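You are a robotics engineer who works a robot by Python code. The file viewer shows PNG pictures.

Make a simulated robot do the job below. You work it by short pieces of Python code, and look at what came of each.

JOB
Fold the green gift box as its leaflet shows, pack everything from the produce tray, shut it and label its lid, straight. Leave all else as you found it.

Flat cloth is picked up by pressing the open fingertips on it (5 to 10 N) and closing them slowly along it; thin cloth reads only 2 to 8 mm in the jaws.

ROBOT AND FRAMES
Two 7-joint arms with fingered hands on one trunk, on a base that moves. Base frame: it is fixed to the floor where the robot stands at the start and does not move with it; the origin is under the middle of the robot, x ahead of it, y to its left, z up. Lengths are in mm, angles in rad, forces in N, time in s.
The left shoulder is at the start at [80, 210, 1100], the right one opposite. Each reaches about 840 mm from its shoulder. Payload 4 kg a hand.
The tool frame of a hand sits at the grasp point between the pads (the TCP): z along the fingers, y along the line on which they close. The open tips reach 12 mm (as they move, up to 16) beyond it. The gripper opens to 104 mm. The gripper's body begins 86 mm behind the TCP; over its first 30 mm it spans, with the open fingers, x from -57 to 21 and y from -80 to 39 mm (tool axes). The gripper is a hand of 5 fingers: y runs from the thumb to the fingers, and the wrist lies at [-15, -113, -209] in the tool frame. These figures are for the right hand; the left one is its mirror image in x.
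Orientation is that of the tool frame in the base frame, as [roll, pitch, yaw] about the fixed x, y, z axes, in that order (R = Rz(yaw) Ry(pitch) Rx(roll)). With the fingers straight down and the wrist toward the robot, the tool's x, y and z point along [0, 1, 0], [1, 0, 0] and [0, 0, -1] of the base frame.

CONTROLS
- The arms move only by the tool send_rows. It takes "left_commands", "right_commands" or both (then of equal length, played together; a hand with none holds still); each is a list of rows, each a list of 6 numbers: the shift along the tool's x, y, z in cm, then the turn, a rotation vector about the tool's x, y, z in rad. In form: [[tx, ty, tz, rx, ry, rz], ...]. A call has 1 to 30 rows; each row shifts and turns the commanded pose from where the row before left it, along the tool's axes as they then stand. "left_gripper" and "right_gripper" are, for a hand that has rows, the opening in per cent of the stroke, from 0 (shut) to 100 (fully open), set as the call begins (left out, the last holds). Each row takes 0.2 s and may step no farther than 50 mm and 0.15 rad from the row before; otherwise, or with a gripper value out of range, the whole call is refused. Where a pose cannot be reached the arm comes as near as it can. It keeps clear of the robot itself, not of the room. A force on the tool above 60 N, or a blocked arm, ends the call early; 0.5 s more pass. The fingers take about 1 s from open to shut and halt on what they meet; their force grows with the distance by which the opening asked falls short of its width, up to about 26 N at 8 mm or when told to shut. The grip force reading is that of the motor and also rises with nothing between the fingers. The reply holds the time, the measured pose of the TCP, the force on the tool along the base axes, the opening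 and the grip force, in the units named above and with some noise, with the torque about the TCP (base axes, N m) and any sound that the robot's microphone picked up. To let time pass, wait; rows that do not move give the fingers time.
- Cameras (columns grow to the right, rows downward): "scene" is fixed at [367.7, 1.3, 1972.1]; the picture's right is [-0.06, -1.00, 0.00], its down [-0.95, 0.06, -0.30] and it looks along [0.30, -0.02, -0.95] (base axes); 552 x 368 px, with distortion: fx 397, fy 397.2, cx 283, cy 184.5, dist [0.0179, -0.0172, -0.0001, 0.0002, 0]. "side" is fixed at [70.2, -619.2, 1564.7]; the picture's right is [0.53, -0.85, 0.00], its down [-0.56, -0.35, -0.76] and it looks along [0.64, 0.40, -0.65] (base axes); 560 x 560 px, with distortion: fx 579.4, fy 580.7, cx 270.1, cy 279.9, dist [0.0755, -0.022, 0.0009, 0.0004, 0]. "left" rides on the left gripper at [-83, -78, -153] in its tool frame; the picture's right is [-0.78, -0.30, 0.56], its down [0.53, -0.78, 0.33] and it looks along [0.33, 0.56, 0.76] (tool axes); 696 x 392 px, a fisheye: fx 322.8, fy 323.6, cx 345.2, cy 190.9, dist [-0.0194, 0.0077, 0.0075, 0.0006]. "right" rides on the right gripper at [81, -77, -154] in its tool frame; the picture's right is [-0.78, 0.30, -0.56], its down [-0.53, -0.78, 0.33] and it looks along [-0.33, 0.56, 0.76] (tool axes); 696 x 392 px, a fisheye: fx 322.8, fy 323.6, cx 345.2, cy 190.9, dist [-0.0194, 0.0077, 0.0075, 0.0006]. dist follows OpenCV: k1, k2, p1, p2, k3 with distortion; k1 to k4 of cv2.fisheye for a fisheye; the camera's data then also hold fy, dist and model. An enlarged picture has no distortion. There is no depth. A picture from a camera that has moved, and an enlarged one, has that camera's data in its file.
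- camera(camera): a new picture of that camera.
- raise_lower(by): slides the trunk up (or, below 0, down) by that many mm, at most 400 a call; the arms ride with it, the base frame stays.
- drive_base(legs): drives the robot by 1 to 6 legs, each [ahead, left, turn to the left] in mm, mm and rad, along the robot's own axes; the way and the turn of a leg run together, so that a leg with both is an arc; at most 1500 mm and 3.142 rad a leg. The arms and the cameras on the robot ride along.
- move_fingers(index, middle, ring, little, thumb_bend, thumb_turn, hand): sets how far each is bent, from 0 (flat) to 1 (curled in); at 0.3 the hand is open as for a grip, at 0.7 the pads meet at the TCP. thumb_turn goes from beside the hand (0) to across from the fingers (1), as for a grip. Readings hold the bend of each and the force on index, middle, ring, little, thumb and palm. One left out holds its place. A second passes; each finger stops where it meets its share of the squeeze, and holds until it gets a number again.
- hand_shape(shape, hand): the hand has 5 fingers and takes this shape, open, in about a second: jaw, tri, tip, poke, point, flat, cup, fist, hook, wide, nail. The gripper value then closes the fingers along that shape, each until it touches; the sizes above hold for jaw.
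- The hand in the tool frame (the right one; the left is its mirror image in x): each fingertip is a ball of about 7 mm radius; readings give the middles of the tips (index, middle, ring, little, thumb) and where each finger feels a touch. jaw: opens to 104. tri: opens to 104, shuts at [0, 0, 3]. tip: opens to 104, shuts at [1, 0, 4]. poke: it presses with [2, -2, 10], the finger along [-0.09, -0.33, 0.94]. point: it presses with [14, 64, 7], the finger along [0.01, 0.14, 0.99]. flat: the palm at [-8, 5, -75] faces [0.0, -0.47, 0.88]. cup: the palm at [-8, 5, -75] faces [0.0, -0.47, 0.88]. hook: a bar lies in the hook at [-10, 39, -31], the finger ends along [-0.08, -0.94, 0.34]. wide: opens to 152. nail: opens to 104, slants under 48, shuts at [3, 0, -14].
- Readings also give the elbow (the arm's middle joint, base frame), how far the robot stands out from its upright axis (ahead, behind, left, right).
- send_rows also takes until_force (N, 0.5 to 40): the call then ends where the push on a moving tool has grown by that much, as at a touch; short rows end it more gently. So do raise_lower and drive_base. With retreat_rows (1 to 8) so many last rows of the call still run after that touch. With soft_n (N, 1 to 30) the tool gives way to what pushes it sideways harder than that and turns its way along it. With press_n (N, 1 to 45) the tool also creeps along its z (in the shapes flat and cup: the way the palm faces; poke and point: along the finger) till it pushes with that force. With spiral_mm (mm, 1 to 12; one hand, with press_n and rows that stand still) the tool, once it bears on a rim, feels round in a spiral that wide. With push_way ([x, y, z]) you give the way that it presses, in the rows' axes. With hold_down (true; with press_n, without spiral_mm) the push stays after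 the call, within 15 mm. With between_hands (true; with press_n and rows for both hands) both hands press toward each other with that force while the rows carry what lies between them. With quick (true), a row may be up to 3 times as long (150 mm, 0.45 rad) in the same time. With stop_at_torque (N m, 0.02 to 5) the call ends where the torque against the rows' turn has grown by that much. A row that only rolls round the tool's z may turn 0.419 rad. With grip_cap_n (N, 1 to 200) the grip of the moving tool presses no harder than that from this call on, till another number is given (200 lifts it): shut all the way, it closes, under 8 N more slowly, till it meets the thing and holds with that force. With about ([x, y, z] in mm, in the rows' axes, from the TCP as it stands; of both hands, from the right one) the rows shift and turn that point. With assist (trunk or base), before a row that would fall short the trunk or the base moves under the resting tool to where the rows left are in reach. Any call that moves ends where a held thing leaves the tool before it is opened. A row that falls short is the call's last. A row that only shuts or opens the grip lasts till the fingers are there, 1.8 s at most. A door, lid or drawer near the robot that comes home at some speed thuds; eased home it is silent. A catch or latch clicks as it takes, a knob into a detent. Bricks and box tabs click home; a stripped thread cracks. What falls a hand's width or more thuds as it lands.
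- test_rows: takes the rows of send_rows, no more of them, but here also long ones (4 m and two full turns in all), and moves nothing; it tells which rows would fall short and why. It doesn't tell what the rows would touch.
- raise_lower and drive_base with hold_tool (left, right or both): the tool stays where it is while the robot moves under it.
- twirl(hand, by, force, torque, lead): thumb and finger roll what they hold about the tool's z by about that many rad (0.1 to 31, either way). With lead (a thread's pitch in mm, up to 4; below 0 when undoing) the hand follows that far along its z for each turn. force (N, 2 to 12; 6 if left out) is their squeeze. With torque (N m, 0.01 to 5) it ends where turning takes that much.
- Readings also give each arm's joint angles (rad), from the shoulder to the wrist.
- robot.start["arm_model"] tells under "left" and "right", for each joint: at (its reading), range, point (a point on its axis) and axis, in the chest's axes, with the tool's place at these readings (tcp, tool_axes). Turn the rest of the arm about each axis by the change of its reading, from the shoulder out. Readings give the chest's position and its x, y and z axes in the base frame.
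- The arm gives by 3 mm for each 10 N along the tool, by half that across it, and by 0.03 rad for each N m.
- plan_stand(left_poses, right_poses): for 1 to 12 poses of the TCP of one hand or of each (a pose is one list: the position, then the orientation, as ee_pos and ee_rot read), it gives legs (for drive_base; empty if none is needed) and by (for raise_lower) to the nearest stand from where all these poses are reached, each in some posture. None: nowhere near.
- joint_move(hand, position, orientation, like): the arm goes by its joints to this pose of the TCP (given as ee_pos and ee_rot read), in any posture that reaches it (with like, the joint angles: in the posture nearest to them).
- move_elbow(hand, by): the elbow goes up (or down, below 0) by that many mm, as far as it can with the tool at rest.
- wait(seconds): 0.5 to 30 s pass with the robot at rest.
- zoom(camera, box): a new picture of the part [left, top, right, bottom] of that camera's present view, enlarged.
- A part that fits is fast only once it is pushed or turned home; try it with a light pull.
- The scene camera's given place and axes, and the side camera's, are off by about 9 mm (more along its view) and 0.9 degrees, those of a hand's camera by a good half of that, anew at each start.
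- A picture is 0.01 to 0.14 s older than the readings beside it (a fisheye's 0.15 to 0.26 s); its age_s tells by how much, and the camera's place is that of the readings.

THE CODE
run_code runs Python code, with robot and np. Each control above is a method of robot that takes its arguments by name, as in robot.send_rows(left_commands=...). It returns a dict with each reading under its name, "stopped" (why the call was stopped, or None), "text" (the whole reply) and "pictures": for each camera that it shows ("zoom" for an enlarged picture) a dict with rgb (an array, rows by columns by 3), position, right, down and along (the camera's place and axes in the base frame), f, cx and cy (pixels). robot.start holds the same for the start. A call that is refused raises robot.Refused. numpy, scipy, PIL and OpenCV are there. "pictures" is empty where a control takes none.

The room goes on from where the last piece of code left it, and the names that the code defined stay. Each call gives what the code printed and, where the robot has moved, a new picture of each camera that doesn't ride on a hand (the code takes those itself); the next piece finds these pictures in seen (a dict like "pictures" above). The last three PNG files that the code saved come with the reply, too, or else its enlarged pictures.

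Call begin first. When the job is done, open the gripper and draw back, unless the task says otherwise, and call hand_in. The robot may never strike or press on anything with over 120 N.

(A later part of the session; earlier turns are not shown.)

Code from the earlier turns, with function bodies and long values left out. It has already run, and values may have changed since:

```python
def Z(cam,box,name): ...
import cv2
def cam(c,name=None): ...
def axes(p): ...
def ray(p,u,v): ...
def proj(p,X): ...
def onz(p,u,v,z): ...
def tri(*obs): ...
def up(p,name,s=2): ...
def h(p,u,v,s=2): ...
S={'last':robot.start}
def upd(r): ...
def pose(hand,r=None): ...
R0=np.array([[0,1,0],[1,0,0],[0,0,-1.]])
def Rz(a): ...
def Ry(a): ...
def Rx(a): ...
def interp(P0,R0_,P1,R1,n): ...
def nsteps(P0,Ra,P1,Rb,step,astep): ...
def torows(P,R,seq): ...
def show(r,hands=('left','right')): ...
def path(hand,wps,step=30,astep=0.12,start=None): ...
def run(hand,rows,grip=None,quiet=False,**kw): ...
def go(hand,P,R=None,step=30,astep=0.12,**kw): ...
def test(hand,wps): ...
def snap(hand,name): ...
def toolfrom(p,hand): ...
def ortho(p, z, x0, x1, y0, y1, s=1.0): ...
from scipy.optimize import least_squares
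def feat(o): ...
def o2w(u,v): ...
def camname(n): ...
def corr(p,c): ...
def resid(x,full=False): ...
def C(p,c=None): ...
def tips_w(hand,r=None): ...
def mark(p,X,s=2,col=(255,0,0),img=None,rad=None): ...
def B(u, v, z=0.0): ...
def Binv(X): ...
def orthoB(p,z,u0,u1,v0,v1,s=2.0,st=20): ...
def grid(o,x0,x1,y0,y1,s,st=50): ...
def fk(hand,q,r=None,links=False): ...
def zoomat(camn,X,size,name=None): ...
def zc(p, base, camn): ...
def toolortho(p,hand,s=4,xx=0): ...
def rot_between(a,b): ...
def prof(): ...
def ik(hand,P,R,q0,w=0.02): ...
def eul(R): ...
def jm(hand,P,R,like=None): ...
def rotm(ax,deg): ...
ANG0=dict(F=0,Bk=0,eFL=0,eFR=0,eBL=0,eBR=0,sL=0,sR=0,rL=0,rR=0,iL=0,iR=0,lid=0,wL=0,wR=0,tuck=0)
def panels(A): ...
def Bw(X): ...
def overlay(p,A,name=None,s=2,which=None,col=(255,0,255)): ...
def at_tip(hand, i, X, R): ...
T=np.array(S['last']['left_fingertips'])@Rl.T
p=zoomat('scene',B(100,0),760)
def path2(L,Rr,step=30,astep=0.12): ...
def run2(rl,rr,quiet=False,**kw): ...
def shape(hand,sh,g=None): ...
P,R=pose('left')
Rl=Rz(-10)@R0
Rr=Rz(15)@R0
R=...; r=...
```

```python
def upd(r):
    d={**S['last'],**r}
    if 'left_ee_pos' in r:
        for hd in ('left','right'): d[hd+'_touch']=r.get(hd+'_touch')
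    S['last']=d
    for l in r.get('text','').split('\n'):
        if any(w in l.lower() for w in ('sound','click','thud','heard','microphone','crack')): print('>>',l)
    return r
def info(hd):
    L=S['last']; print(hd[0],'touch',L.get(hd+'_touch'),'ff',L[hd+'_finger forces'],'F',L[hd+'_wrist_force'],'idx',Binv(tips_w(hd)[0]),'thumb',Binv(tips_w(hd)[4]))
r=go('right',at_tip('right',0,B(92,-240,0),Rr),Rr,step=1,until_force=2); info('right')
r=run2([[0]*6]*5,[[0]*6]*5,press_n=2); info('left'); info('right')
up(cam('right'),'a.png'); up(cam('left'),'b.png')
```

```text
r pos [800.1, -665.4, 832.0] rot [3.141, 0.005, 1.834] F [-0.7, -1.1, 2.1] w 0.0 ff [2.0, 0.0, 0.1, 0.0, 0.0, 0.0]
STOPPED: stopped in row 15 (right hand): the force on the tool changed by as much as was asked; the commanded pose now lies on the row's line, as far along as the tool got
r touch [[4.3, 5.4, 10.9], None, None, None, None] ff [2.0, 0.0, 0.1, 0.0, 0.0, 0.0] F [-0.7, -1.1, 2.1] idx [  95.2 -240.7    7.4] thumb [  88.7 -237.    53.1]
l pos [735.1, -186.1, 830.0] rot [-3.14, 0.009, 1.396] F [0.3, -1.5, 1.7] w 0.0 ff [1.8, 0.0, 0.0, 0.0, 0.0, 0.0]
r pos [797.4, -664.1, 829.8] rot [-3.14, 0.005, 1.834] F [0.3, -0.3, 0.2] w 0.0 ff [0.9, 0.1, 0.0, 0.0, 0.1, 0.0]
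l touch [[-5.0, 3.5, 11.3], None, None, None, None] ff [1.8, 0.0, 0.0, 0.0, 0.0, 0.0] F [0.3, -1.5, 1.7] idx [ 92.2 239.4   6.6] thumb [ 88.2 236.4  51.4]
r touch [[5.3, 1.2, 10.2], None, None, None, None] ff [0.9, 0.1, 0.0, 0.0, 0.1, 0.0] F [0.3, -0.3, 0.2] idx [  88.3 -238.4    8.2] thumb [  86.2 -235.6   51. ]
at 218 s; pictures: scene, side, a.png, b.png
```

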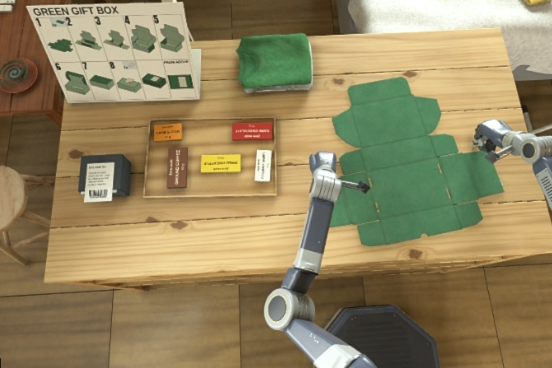

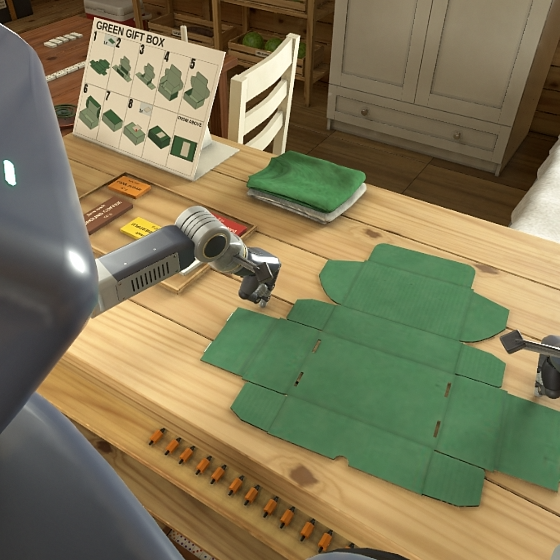

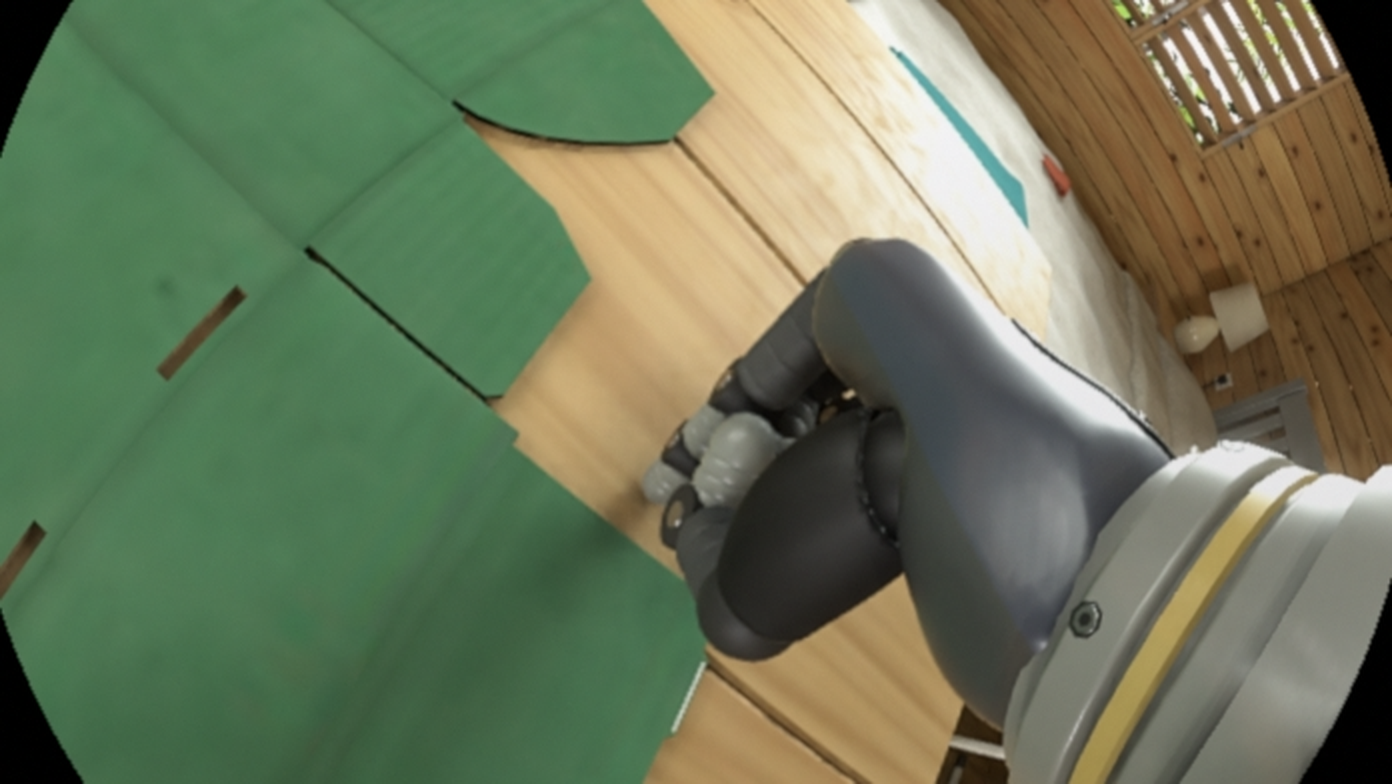

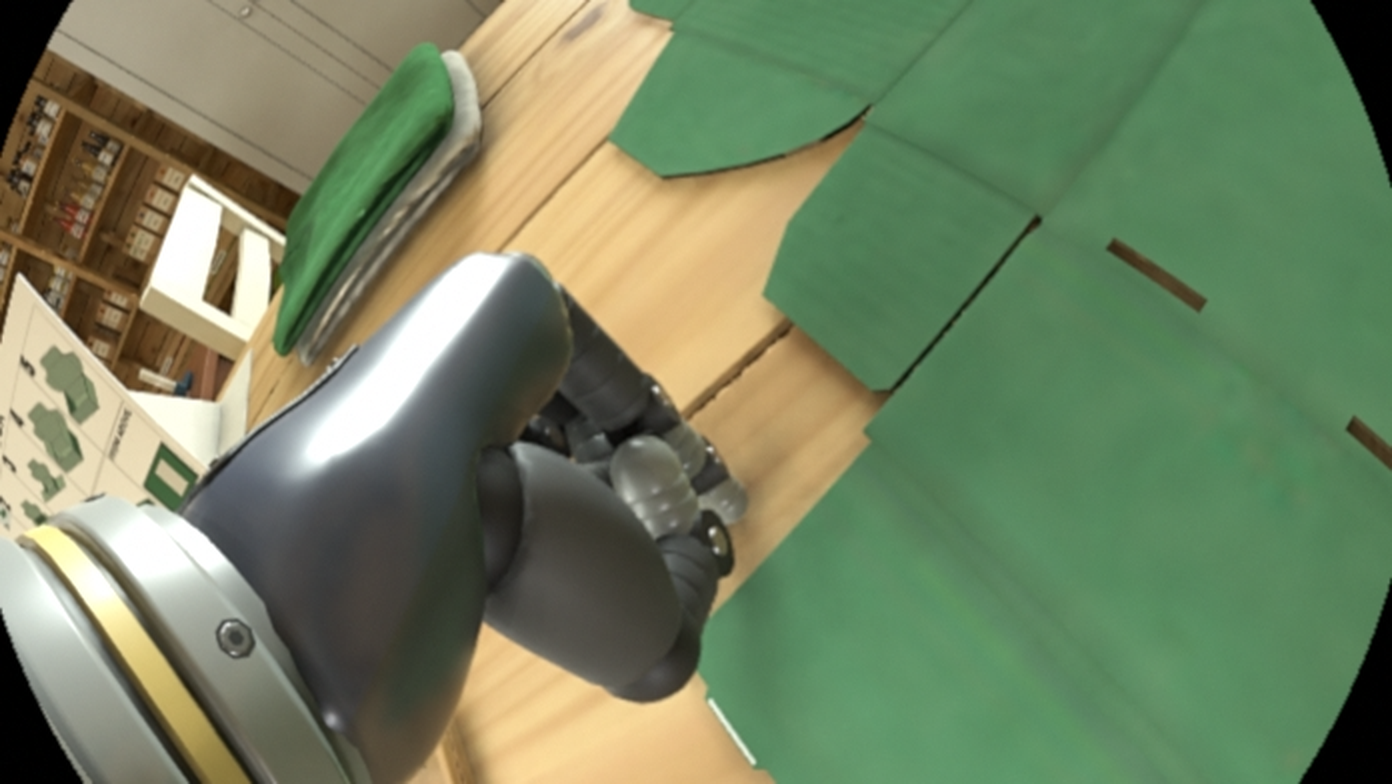

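```python
Pl,Rl=pose('left'); Pr,Rr=pose('right')
dl=np.array([652,-180,0])-tips_w('left')[0]; dr=np.array([652,-655,0])-tips_w('right')[0]; dl[2]=dr[2]=0
rl,rr=path2([(Pl+dl,Rl)],[(Pr+dr,Rr)],step=5)
r=run2(rl,rr,press_n=2,push_way=[0,0,1]); info('left'); info('right')
BOX={'c':np.array([575.,-418]),'a':0.}
p=zoomat('scene',B(100,0),760); overlay(p,{},'a.png')
```

```text
l pos [649.2, -176.2, 831.8] rot [-3.14, 0.007, 1.394] F [0.2, -0.6, 1.8] w 0.0 ff [1.1, 0.0, 0.0, 0.0, 0.0, 0.0]
r pos [655.5, -659.3, 832.6] rot [3.139, 0.005, 1.834] F [0.3, -0.3, 3.0] w 0.0 ff [3.6, 0.0, 0.0, 0.1, 0.0, 0.1]
l touch [[-2.8, -3.1, 8.3], None, None, None, None] ff [1.1, 0.0, 0.0, 0.0, 0.0, 0.0] F [0.2, -0.6, 1.8] idx [  5.7 260.5   9.9] thumb [  3.2 257.8  53.3]
r touch [[3.0, 1.6, 8.9], None, None, None, None] ff [3.6, 0.0, 0.0, 0.1, 0.0, 0.1] F [0.3, -0.3, 3.0] idx [ -48.4 -215.3    9.7] thumb [ -54.  -211.8   53.8]
at 224 s; pictures: scene, side, a.png
```

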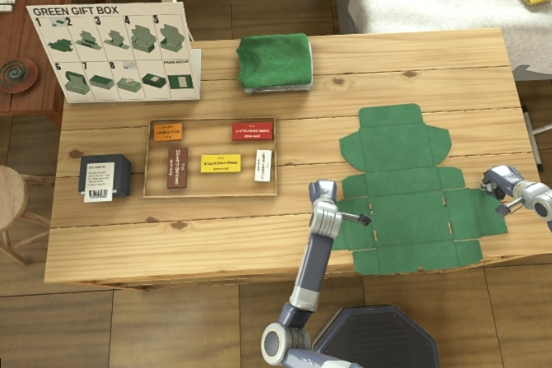

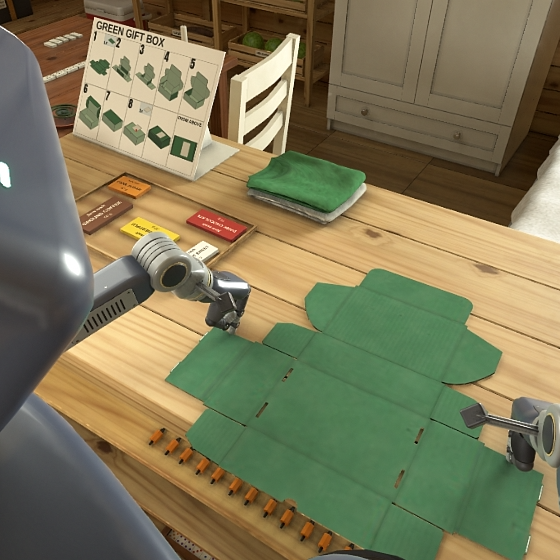

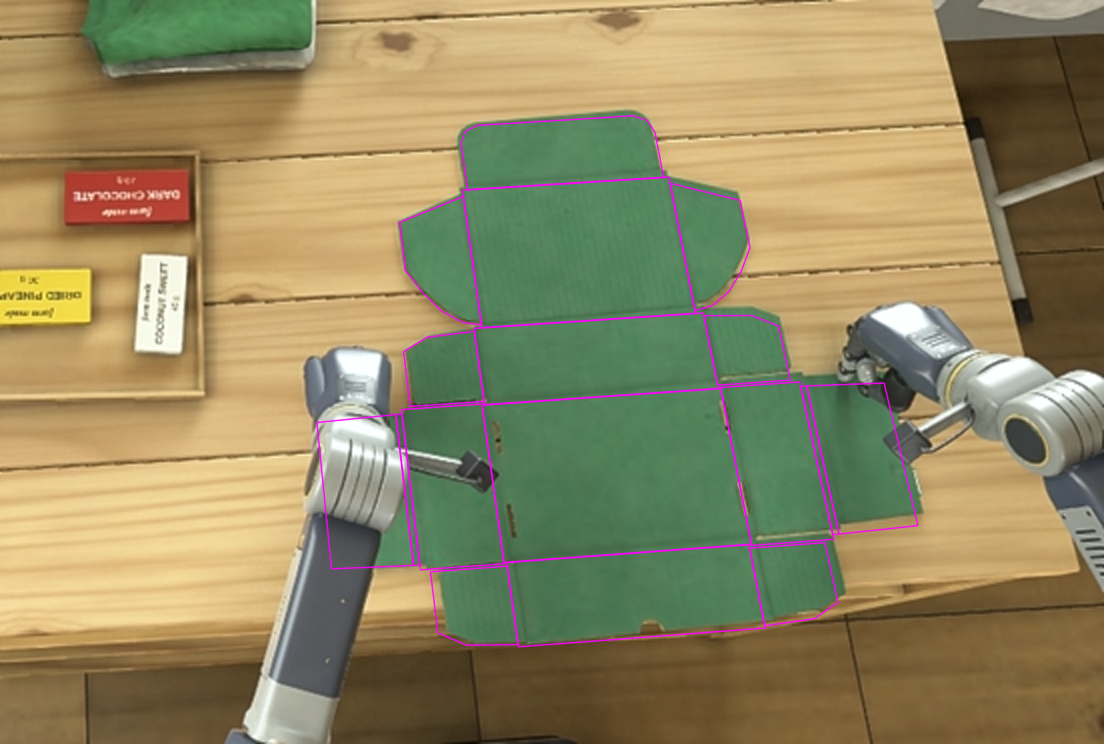

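```python
Pl,Rl=pose('left'); Pr,Rr=pose('right')
run2(*path2([(Pl+[0,0,40],Rl),([600,-60,960],Rz(-30)@R0)],[(Pr+[0,0,40],Rr),([600,-760,960],Rz(30)@R0)]))
from scipy.ndimage import map_coordinates
def greenness(rgb):
    o=rgb.astype(np.float32)+3
    return (o[...,1]-np.maximum(o[...,0],o[...,2]))/(o[...,1]+o[...,0])
def edgepts(A,which=None,sp=6):
    pts=[];nx=[]
    base=panels({})
    for n,poly in panels(A).items():
        if which and n not in which: continue
        b=base[n]
        for i in range(len(poly)):
            j=(i+1)%len(poly); L=np.linalg.norm(b[i]-b[j]); k=max(1,int(L/sp))
            for t in (np.arange(k)+.5)/k:
                pts.append(poly[i]*(1-t)+poly[j]*t); nx.append((poly[j]-poly[i])/L)
    return np.array(pts),np.array(nx)
def fit(ps,A,free=(),posefit=True,which=None,its=(14,8,5,3,3),verbose=True,thr=0.06):
    A={**ANG0,**A}
    G=[cv2.GaussianBlur(greenness(p['rgb']),(0,0),0.7) for p in ps]
    for W in its:
        X,T=edgepts(A,which); Xw=Bw(X); Tw=Bw(X+T); M=[]
        for p,g in zip(ps,G):
            H_,W_=g.shape; m=np.zeros(g.shape,np.uint8)
            for n,poly in panels(A).items():
                Q=Bw(poly); Q=np.vstack([np.linspace(Q[i],Q[(i+1)%len(Q)],6) for i in range(len(Q))])
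                cv2.fillPoly(m,[(proj(p,Q)*16).astype(np.int32)],1,8,4)
            uv=proj(p,Xw); t=proj(p,Tw)-uv; t/=np.linalg.norm(t,axis=1)[:,None]+1e-9; nn=np.c_[t[:,1],-t[:,0]]
            sm=lambda im,q,o=0: map_coordinates(im,[q[...,1],q[...,0]],order=o,cval=0)
            a=sm(m,uv+3*nn)|sm(m,uv+6*nn); b=sm(m,uv-3*nn)|sm(m,uv-6*nn)
            nn[a>b]*=-1
            ok=(a!=b)&(uv[:,0]>W+2)&(uv[:,1]>W+2)&(uv[:,0]<W_-W-2)&(uv[:,1]<H_-W-2)
            ss=np.arange(-W,W+.01,0.5); prof=sm(g,uv[:,None]+ss[None,:,None]*nn[:,None],1)
            idx=[];tg=[]
            for i in np.where(ok)[0]:
                pr_=prof[i]-thr; c=np.where((pr_[:-1]>0)&(pr_[1:]<=0))[0]
                if len(c)==0: continue
                c=c[np.argmin(np.abs(ss[c]))]; s_=ss[c]+0.5*pr_[c]/(pr_[c]-pr_[c+1])
                if sm(g,(uv[i]+(s_+3)*nn[i])[None],1)[0]>-0.02: continue   # outside must be wood-like
                idx.append(i); tg.append(uv[i]+s_*nn[i])
            M.append((p,np.array(idx,int),np.array(tg).reshape(-1,2),nn[idx]))
        c0=BOX['c'].copy(); a0=BOX['a']; A0=dict(A)
        def f(x):
            if posefit: BOX['c']=c0+x[:2]; BOX['a']=a0+x[2]
            for k,d in zip(free,x[3:]): A[k]=A0[k]+d
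            Xw=Bw(edgepts(A,which)[0])
            return np.concatenate([((proj(p,Xw[i])-tg)*n_).sum(1) for p,i,tg,n_ in M if len(i)]+[x*0.03])
        s=least_squares(f,np.zeros(3+len(free)),loss='cauchy',f_scale=max(1,W/4),diff_step=None,x_scale=1.0,max_nfev=15); e=f(s.x)
    if verbose: print('box',BOX['c'],round(BOX['a'],2),{k:round(float(A[k]),1) for k in free},'n',[len(m[1]) for m in M],'med',np.median(np.abs(e)).round(2))
    return A
BOX={'c':np.array([579.,-422]),'a':0.5}
p=zoomat('scene',B(100,0),760); q=zoomat('side',B(60,0),700)
fit([p],{}); fit([q],{}); fit([p,q],{})
overlay(p,{},'a.png'); overlay(q,{},'b.png');
```

```text
l pos [600.4, -59.6, 957.6] rot [3.136, -0.001, 1.055] F [0.1, 0.4, 0.1] w 0.0 ff [0.1, 0.0, 0.0, 0.0, 0.0, 0.0]
r pos [601.2, -759.3, 957.8] rot [-3.136, -0.006, 2.098] F [0.1, -0.5, 0.2] w 0.0 ff [0.1, 0.0, 0.1, 0.0, 0.0, 0.0]
box [ 579.6 -423.9] 1.38 {} n [331] med 0.17
box [ 580.4 -422.6] 1.33 {} n [326] med 0.22
box [ 580.1 -423. ] 1.34 {} n [331, 324] med 0.31
at 226 s; pictures: scene, side, a.png, b.png
```

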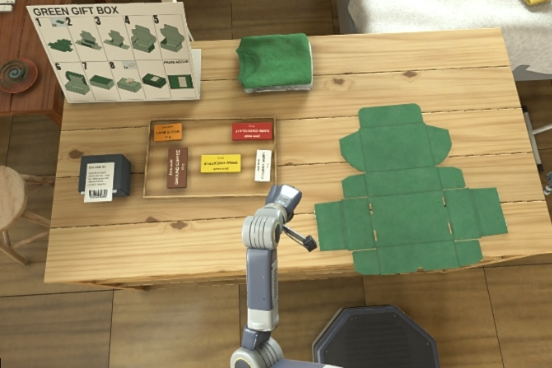

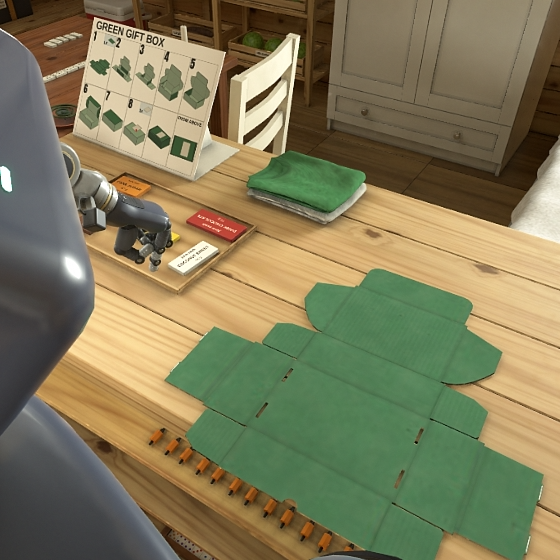

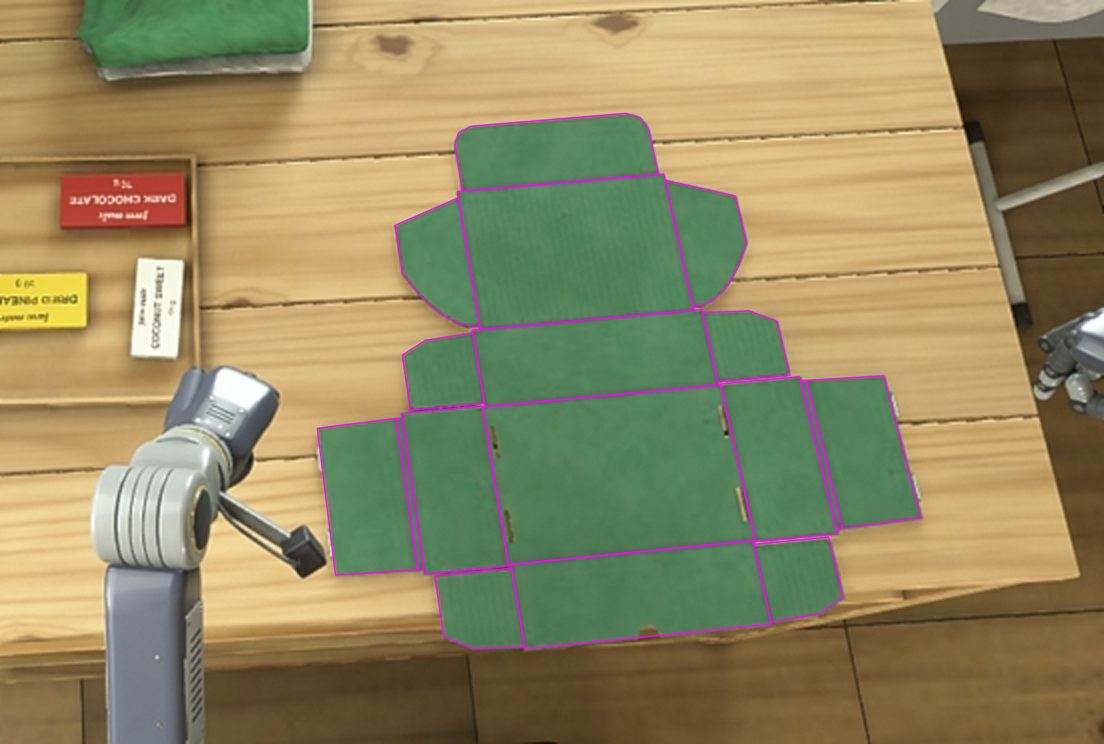

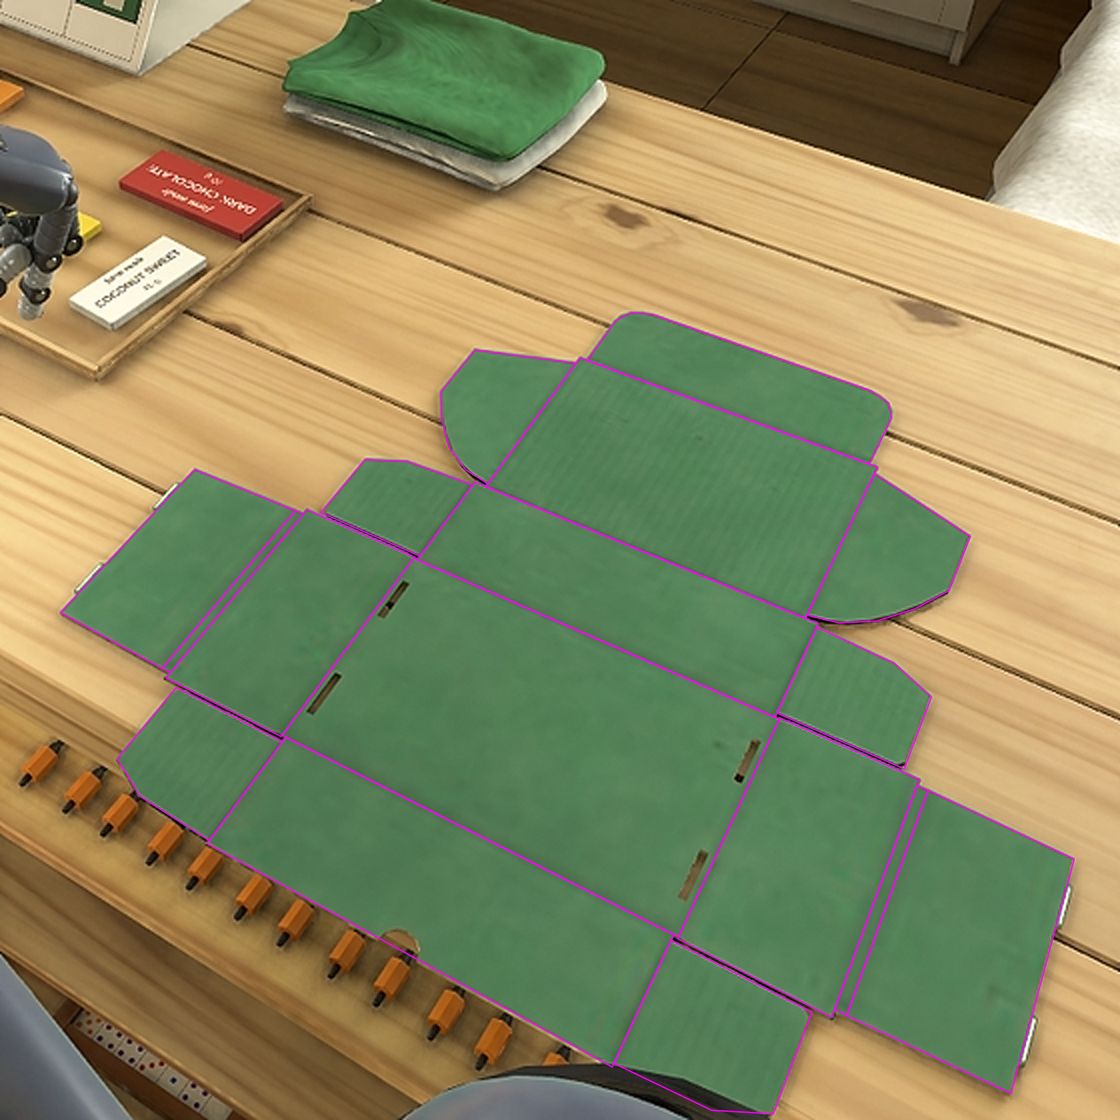

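```python
def RB(yaw): return Rz(BOX['a']+yaw)@R0
r=upd(robot.raise_lower(by=-50)); print(r['chest position'])
shape('left','jaw',70)
def hold(hand,X,R,f=8):
    go(hand,np.array(X)+[0,0,35],R,quiet=True)
    r=go(hand,np.array(X)+[0,0,-5],R,step=2,until_force=2.5,quiet=True)
    r=run(hand,[[0]*6]*5,press_n=f,hold_down=True,push_way=list(pose(hand)[1].T@[0,0,-1.]),quiet=True); info(hand); return r
Rl=RB(-45)@Rx(-1)
go('left',B(-40,45,110),Rl)
hold('left',B(-40,45,2),Rl)
shape('right','nail',42)
print(S['last']['right_fingertips'])
upd(robot.move_fingers(middle=0,ring=0,little=0,thumb_bend=0.3,thumb_turn=0,hand='right'))
upd(robot.move_fingers(middle=0,ring=0,little=0,thumb_bend=0.3,thumb_turn=0,hand='right'))
r=upd(robot.wait(seconds=0.5)); print(r['right_fingertips'],r['right_bend']); info('left')
Rr=RB(-10)
test('right',[(at_tip('right',0,B(310,-130,40),Rr),Rr),(at_tip('right',0,B(310,-130,8),Rr),Rr)])
```

```text
[84.2, -402.7, 1144.4]
l pos [540.8, -379.5, 927.5] rot [3.13, 0.0, 0.812] F [-0.1, 0.2, -0.4] w 72.3 ff [0.0, 0.0, 0.0, 0.1, 0.0, 0.0]
l touch [None, [6.9, 43.9, 12.2], None, None, [-1.9, -49.8, 11.8]] ff [0.1, 0.5, 0.0, 0.0, 7.3, 0.0] F [0.0, 1.1, 8.2] idx [-11.6   8.3  10.7] thumb [-68.8  75.   11.5]
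[[1.2, 28.8, -14.2], [-9.8, -3.6, -46.8], [-25.1, -7.4, -55.0], [-35.5, -7.6, -62.1], [1.9, -30.2, -15.1]]
[[0.8, 28.9, -14.2], [-11.3, 70.7, -5.8], [-30.7, 60.4, -11.0], [-45.5, 46.0, -23.6], [75.0, -55.4, -23.4]] [0.62, 0.24, 0.31, 0.44, 0.3, 0.47]
l touch [None, None, None, None, [-3.4, -50.1, 11.4]] ff [0.1, 0.1, 0.1, 0.1, 7.6, 0.0] F [1.2, 1.2, 7.3] idx [-11.3   8.7  10.9] thumb [-70.1  75.3  11.3]
right hand would fall short: row 3 (row 3: joint 4 at its end (1 is at the shoulder); short by 12.0 mm and 0.0 rad; the last pose is in reach with the trunk moved by -50.0 mm; with assist the robot looks for a place from which the rows are in reach)
right fingertips at the last pose, as now bent (base frame): [[893.0, -545.0, 827.0], [932.0, -563.0, 819.0], [920.0, -581.0, 824.0], [903.0, -593.0, 837.0], [821.0, -459.0, 837.0]]
at 246 s; pictures: scene, side
```

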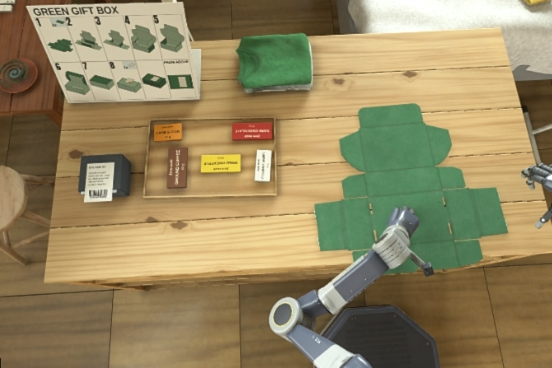

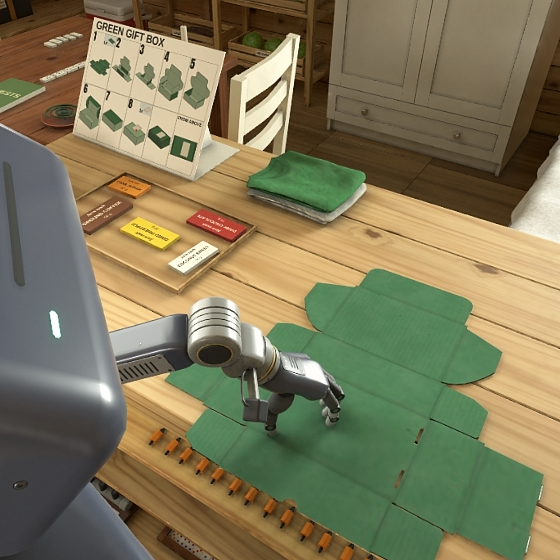

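```python
def fingers(hand,n=6,**kw):
    names=['index','middle','ring','little','thumb_bend','thumb_turn']
    for i in range(n):
        r=upd(robot.move_fingers(hand=hand,**kw))
        if max(abs(r[hand+'_bend'][names.index(k)]-v) for k,v in kw.items())<0.05: break
    r=upd(robot.wait(seconds=0.5)); print(i,r[hand+'_fingertips'],r[hand+'_bend']); return r
r=upd(robot.wait(seconds=2)); print(r['right_bend'])
fingers('right',middle=0,ring=0,little=0,thumb_bend=0.3,thumb_turn=0)
P,R=pose('left'); go('left',P+[0,0,30],R)
r=upd(robot.drive_base(legs=[[30,0,0]])); print(r['robot x, y, heading'],r['stopped'])
r=upd(robot.raise_lower(by=-25)); print(r['chest position'])
Rl=RB(-45)@Rx(0.3)
hold('left',B(-40,45,2),Rl)
test('right',[(at_tip('right',0,B(310,-130,40),Rr),Rr),(at_tip('right',0,B(310,-130,8),Rr),Rr)])
```

```text
[0.62, 0.02, 0.03, 0.0, 0.29, 0.01]
0 [[0.8, 28.9, -14.2], [-11.1, 105.9, -20.5], [-32.9, 98.3, -23.6], [-54.4, 76.5, -37.2], [108.7, -28.6, -80.2]] [0.62, 0.0, 0.0, 0.0, 0.29, 0.01]
l pos [540.6, -378.1, 863.3] rot [3.121, 0.001, 0.809] F [-0.9, 0.2, -0.3] w 74.8 ff [0.1, 0.0, 0.0, 0.1, 0.1, 0.0]
[115.2, -402.8, -0.002] None
[114.6, -404.1, 1119.5]
l touch [[-9.6, 42.0, 11.8], [9.1, 43.2, 11.9], None, None, [-4.4, -43.9, 12.4]] ff [3.0, 1.8, 0.1, 0.0, 3.2, 0.1] F [0.1, 0.7, 8.2] idx [-16.3  14.1  10.7] thumb [-66.1  73.9  11. ]
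every row is in reach
right fingertips at the last pose, as now bent (base frame): [[894.0, -544.0, 829.0], [968.0, -568.0, 835.0], [958.0, -588.0, 840.0], [933.0, -606.0, 852.0], [853.0, -430.0, 895.0]]
at 258 s; pictures: scene, side
```

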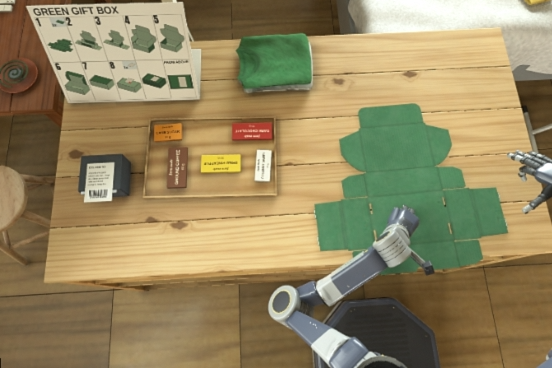

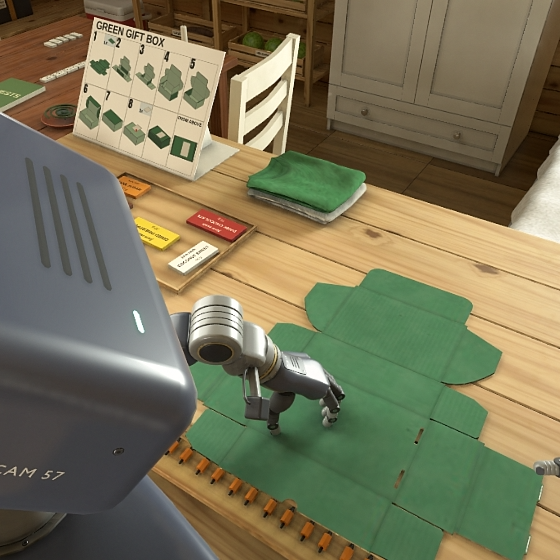

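```python
Rr=RB(-15)@Rx(-6)
go('right',at_tip('right',0,B(308,-134,90),Rr),Rr)
go('right',at_tip('right',0,B(308,-134,22),Rr),Rr)
r=go('right',at_tip('right',0,B(308,-134,0),Rr),Rr,step=1,until_force=2); info('right')
def zoomtip(hand,name,i=0,size=120):
    p=zoomat(hand,tips_w(hand)[i],size,name); return p
p=zoomtip('right','a.png')
q=zoomat('side',tips_w('right')[0],160,'b.png')
```

```text
r pos [864.9, -544.1, 895.2] rot [3.036, 0.003, 1.33] F [-0.3, -0.4, 0.8] w 123.3 ff [0.0, 0.1, 0.0, 0.1, 0.0, 0.1]
r pos [866.4, -544.1, 819.7] rot [3.036, 0.003, 1.332] F [0.7, -0.7, 0.7] w 123.3 ff [0.1, 0.0, 0.0, 0.0, 0.1, 0.1]
r pos [861.8, -542.6, 811.3] rot [3.038, -0.007, 1.332] F [0.1, -0.3, 0.9] w 123.4 ff [0.5, 0.0, 0.1, 0.0, 0.0, 0.0]
STOPPED: stopped in row 17 (right hand): the force on the tool changed by as much as was asked; the commanded pose now lies on the row's line, as far along as the tool got
r touch [[4.9, 25.9, -8.5], None, None, None, None] ff [0.5, 0.0, 0.1, 0.0, 0.0, 0.0] F [0.1, -0.3, 0.9] idx [ 305.3 -132.6    8.4] thumb [271.4 -12.2  68.9]
at 266 s; pictures: scene, side, a.png, b.png
```

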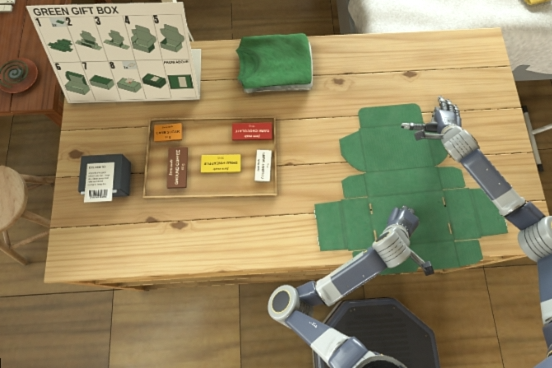

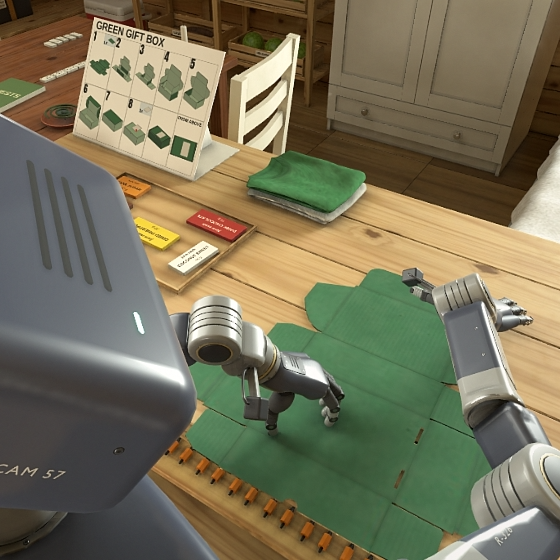

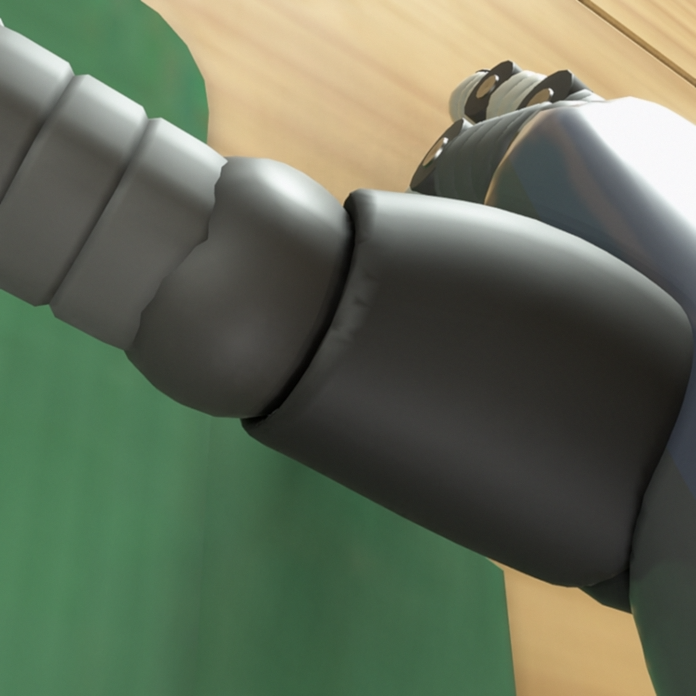

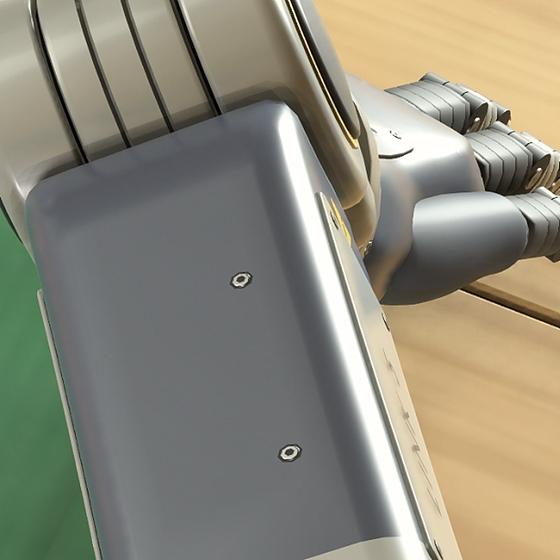

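```python
def down(hand): return [float(x) for x in pose(hand)[1].T@[0,0,-1.]]
def slide(hand,d,n,f=2.5,**kw):
    R=pose(hand)[1]; t=R.T@np.array(d,float)/10/n
    return run(hand,[[*map(float,t),0,0,0]]*n+[[0]*6]*2,press_n=f,push_way=down(hand),quiet=True,**kw)
d=Rz(BOX['a']-15)@np.array([-1.,0,0])
slide('right',d*0,2); info('right')
for i in range(7):
    r=slide('right',d*3.5,2); info('right'); print('   ',r['right_fingertips'][0],r['stopped'])
up(cam('left'),'a.png')
p=zoomat('scene',B(280,-130),260); overlay(p,{},'b.png');
```

```text
r touch [[5.2, 25.6, -7.3], None, None, None, None] ff [2.9, 0.0, 0.0, 0.0, 0.0, 0.0] F [0.5, -0.8, 2.3] idx [ 306.5 -131.5    8.8] thumb [272.3 -11.4  68.4]
r touch [[5.1, 25.7, -6.6], None, None, None, None] ff [1.9, 0.0, 0.1, 0.0, 0.1, 0.0] F [0.0, 0.4, 2.1] idx [ 304.2 -129.6    8.1] thumb [268.1  -9.4  68.4]
    [1.2, 30.3, -14.1] None
r touch [[4.4, 25.8, -6.8], None, None, None, None] ff [3.0, 0.0, 0.0, 0.0, 0.0, 0.1] F [1.2, -0.5, 3.2] idx [ 302.3 -130.5    8.6] thumb [266.6  -9.9  67.6]
    [0.9, 30.5, -15.4] None
r touch [[5.2, 26.0, -6.8], None, None, None, None] ff [2.5, 0.1, 0.1, 0.0, 0.0, 0.1] F [0.0, -0.1, 2.0] idx [ 297.2 -131.     7.3] thumb [261.3 -10.1  67.8]
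    [0.7, 30.4, -13.8] None
r touch [[4.2, 27.0, -8.7], None, None, None, None] ff [2.6, 0.0, 0.0, 0.1, 0.0, 0.0] F [1.9, 0.5, 2.1] idx [ 295.2 -128.3    8.5] thumb [259.3  -7.4  68.9]
    [0.7, 30.4, -13.8] None
r touch [[0.8, 27.9, -9.0], None, None, None, None] ff [3.9, 0.0, 0.1, 0.0, 0.0, 0.0] F [2.0, -0.8, 1.1] idx [ 294.6 -128.3    8.1] thumb [256.2  -7.9  68.3]
    [1.9, 32.7, -13.8] None
r touch [[-1.5, 28.9, -7.2], None, None, None, None] ff [6.1, 0.1, 0.0, 0.0, 0.0, 0.0] F [4.0, -1.4, 2.6] idx [ 292.3 -128.9    8. ] thumb [254.3  -7.4  68.1]
    [0.7, 32.7, -13.9] None
r touch [[-2.2, 30.9, -6.9], None, None, None, None] ff [6.8, 0.0, 0.1, 0.1, 0.0, 0.0] F [4.7, -2.2, 2.7] idx [ 290.6 -127.7    8.3] thumb [250.8  -5.5  69.3]
    [0.5, 34.5, -12.8] None
at 274 s; pictures: scene, side, a.png, b.png
```

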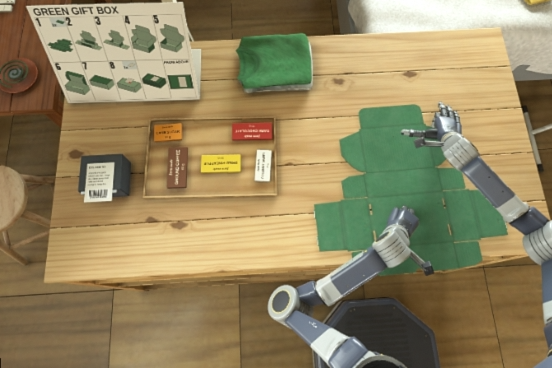

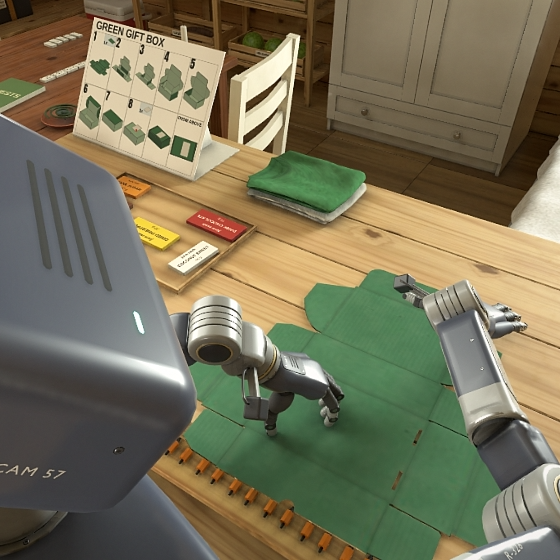

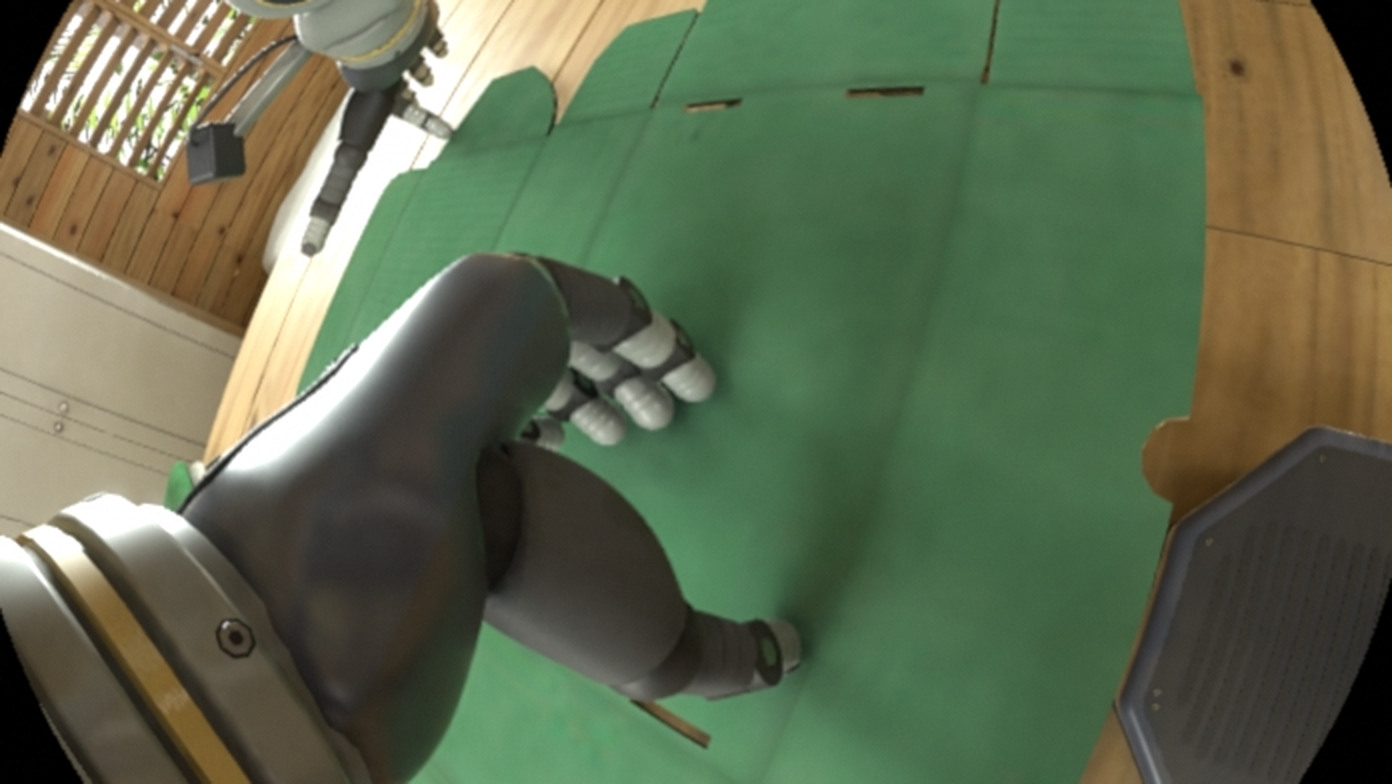

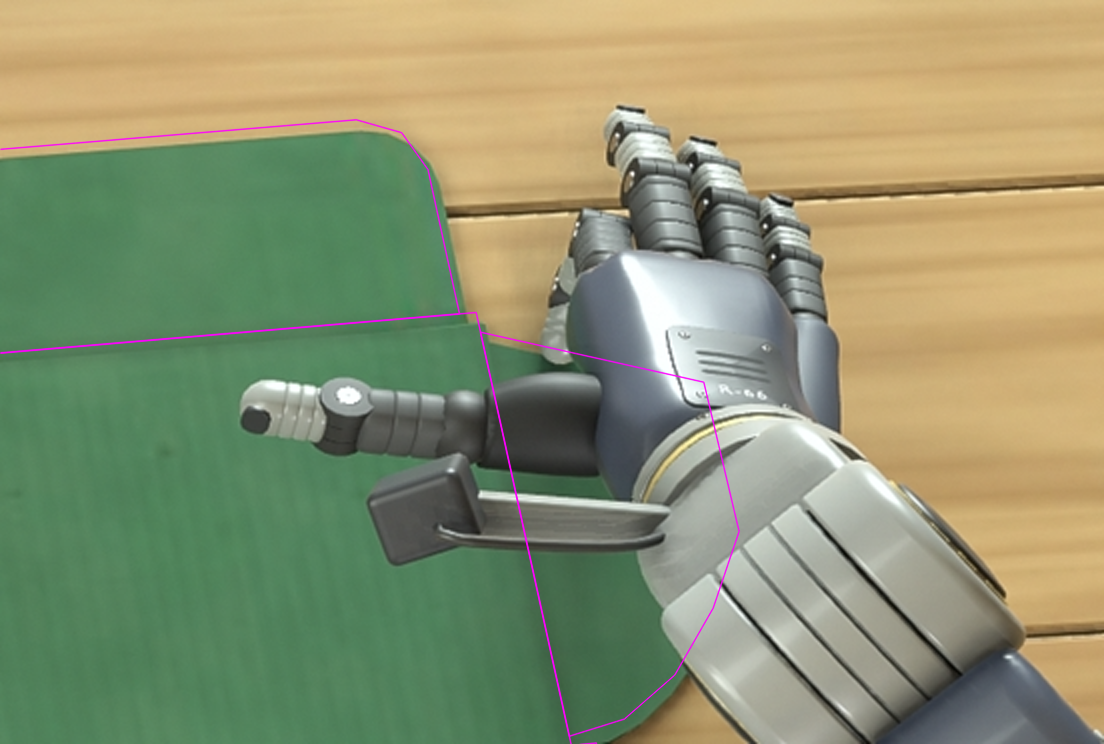

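```python
def push_move(hand,dv,n,way,f,extra=2,**kw):
    R=pose(hand)[1]; t=R.T@np.array(dv,float)/10/n
    return run(hand,[[*map(float,t),0,0,0]]*n+[[0]*6]*extra,press_n=f,push_way=[float(x) for x in R.T@np.array(way,float)],quiet=True,**kw)
for i in range(4):
    r=push_move('right',[0,0,4],3,d,3.5); info('right'); print('   ',r['right_fingertips'][0],r['stopped'])
p=zoomat('left',tips_w('right')[0],200,'a.png')
q=zoomat('side',B(200,-50),420); overlay(q,{},'b.png');
```

```text
r touch [[-3.4, 30.2, -6.0], None, None, None, None] ff [3.0, 0.0, 0.0, 0.0, 0.0, 0.0] F [2.9, -2.1, -0.3] idx [ 288.1 -129.7   10.7] thumb [250.4  -8.1  71.5]
    [0.7, 32.9, -13.4] None
r touch [[1.7, 30.4, -5.8], None, None, None, None] ff [2.9, 0.0, 0.0, 0.0, 0.0, 0.0] F [2.2, -1.3, -1.2] idx [ 287.5 -128.7   14.4] thumb [249.8  -7.1  75.2]
    [0.7, 32.9, -13.4] None
r touch [[1.3, 29.9, -6.4], None, None, None, None] ff [2.9, 0.0, 0.1, 0.0, 0.0, 0.0] F [2.1, -1.4, -0.4] idx [ 287.2 -129.3   18.8] thumb [249.5  -7.7  79.6]
    [0.7, 32.9, -13.4] None
r touch [[0.6, 30.1, -5.6], None, None, None, None] ff [3.8, 0.0, 0.0, 0.0, 0.0, 0.0] F [3.8, -2.3, -0.3] idx [ 286.4 -128.4   23.7] thumb [248.3  -6.   84.6]
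    [0.1, 33.4, -13.2] None
at 279 s; pictures: scene, side, a.png, b.png
```

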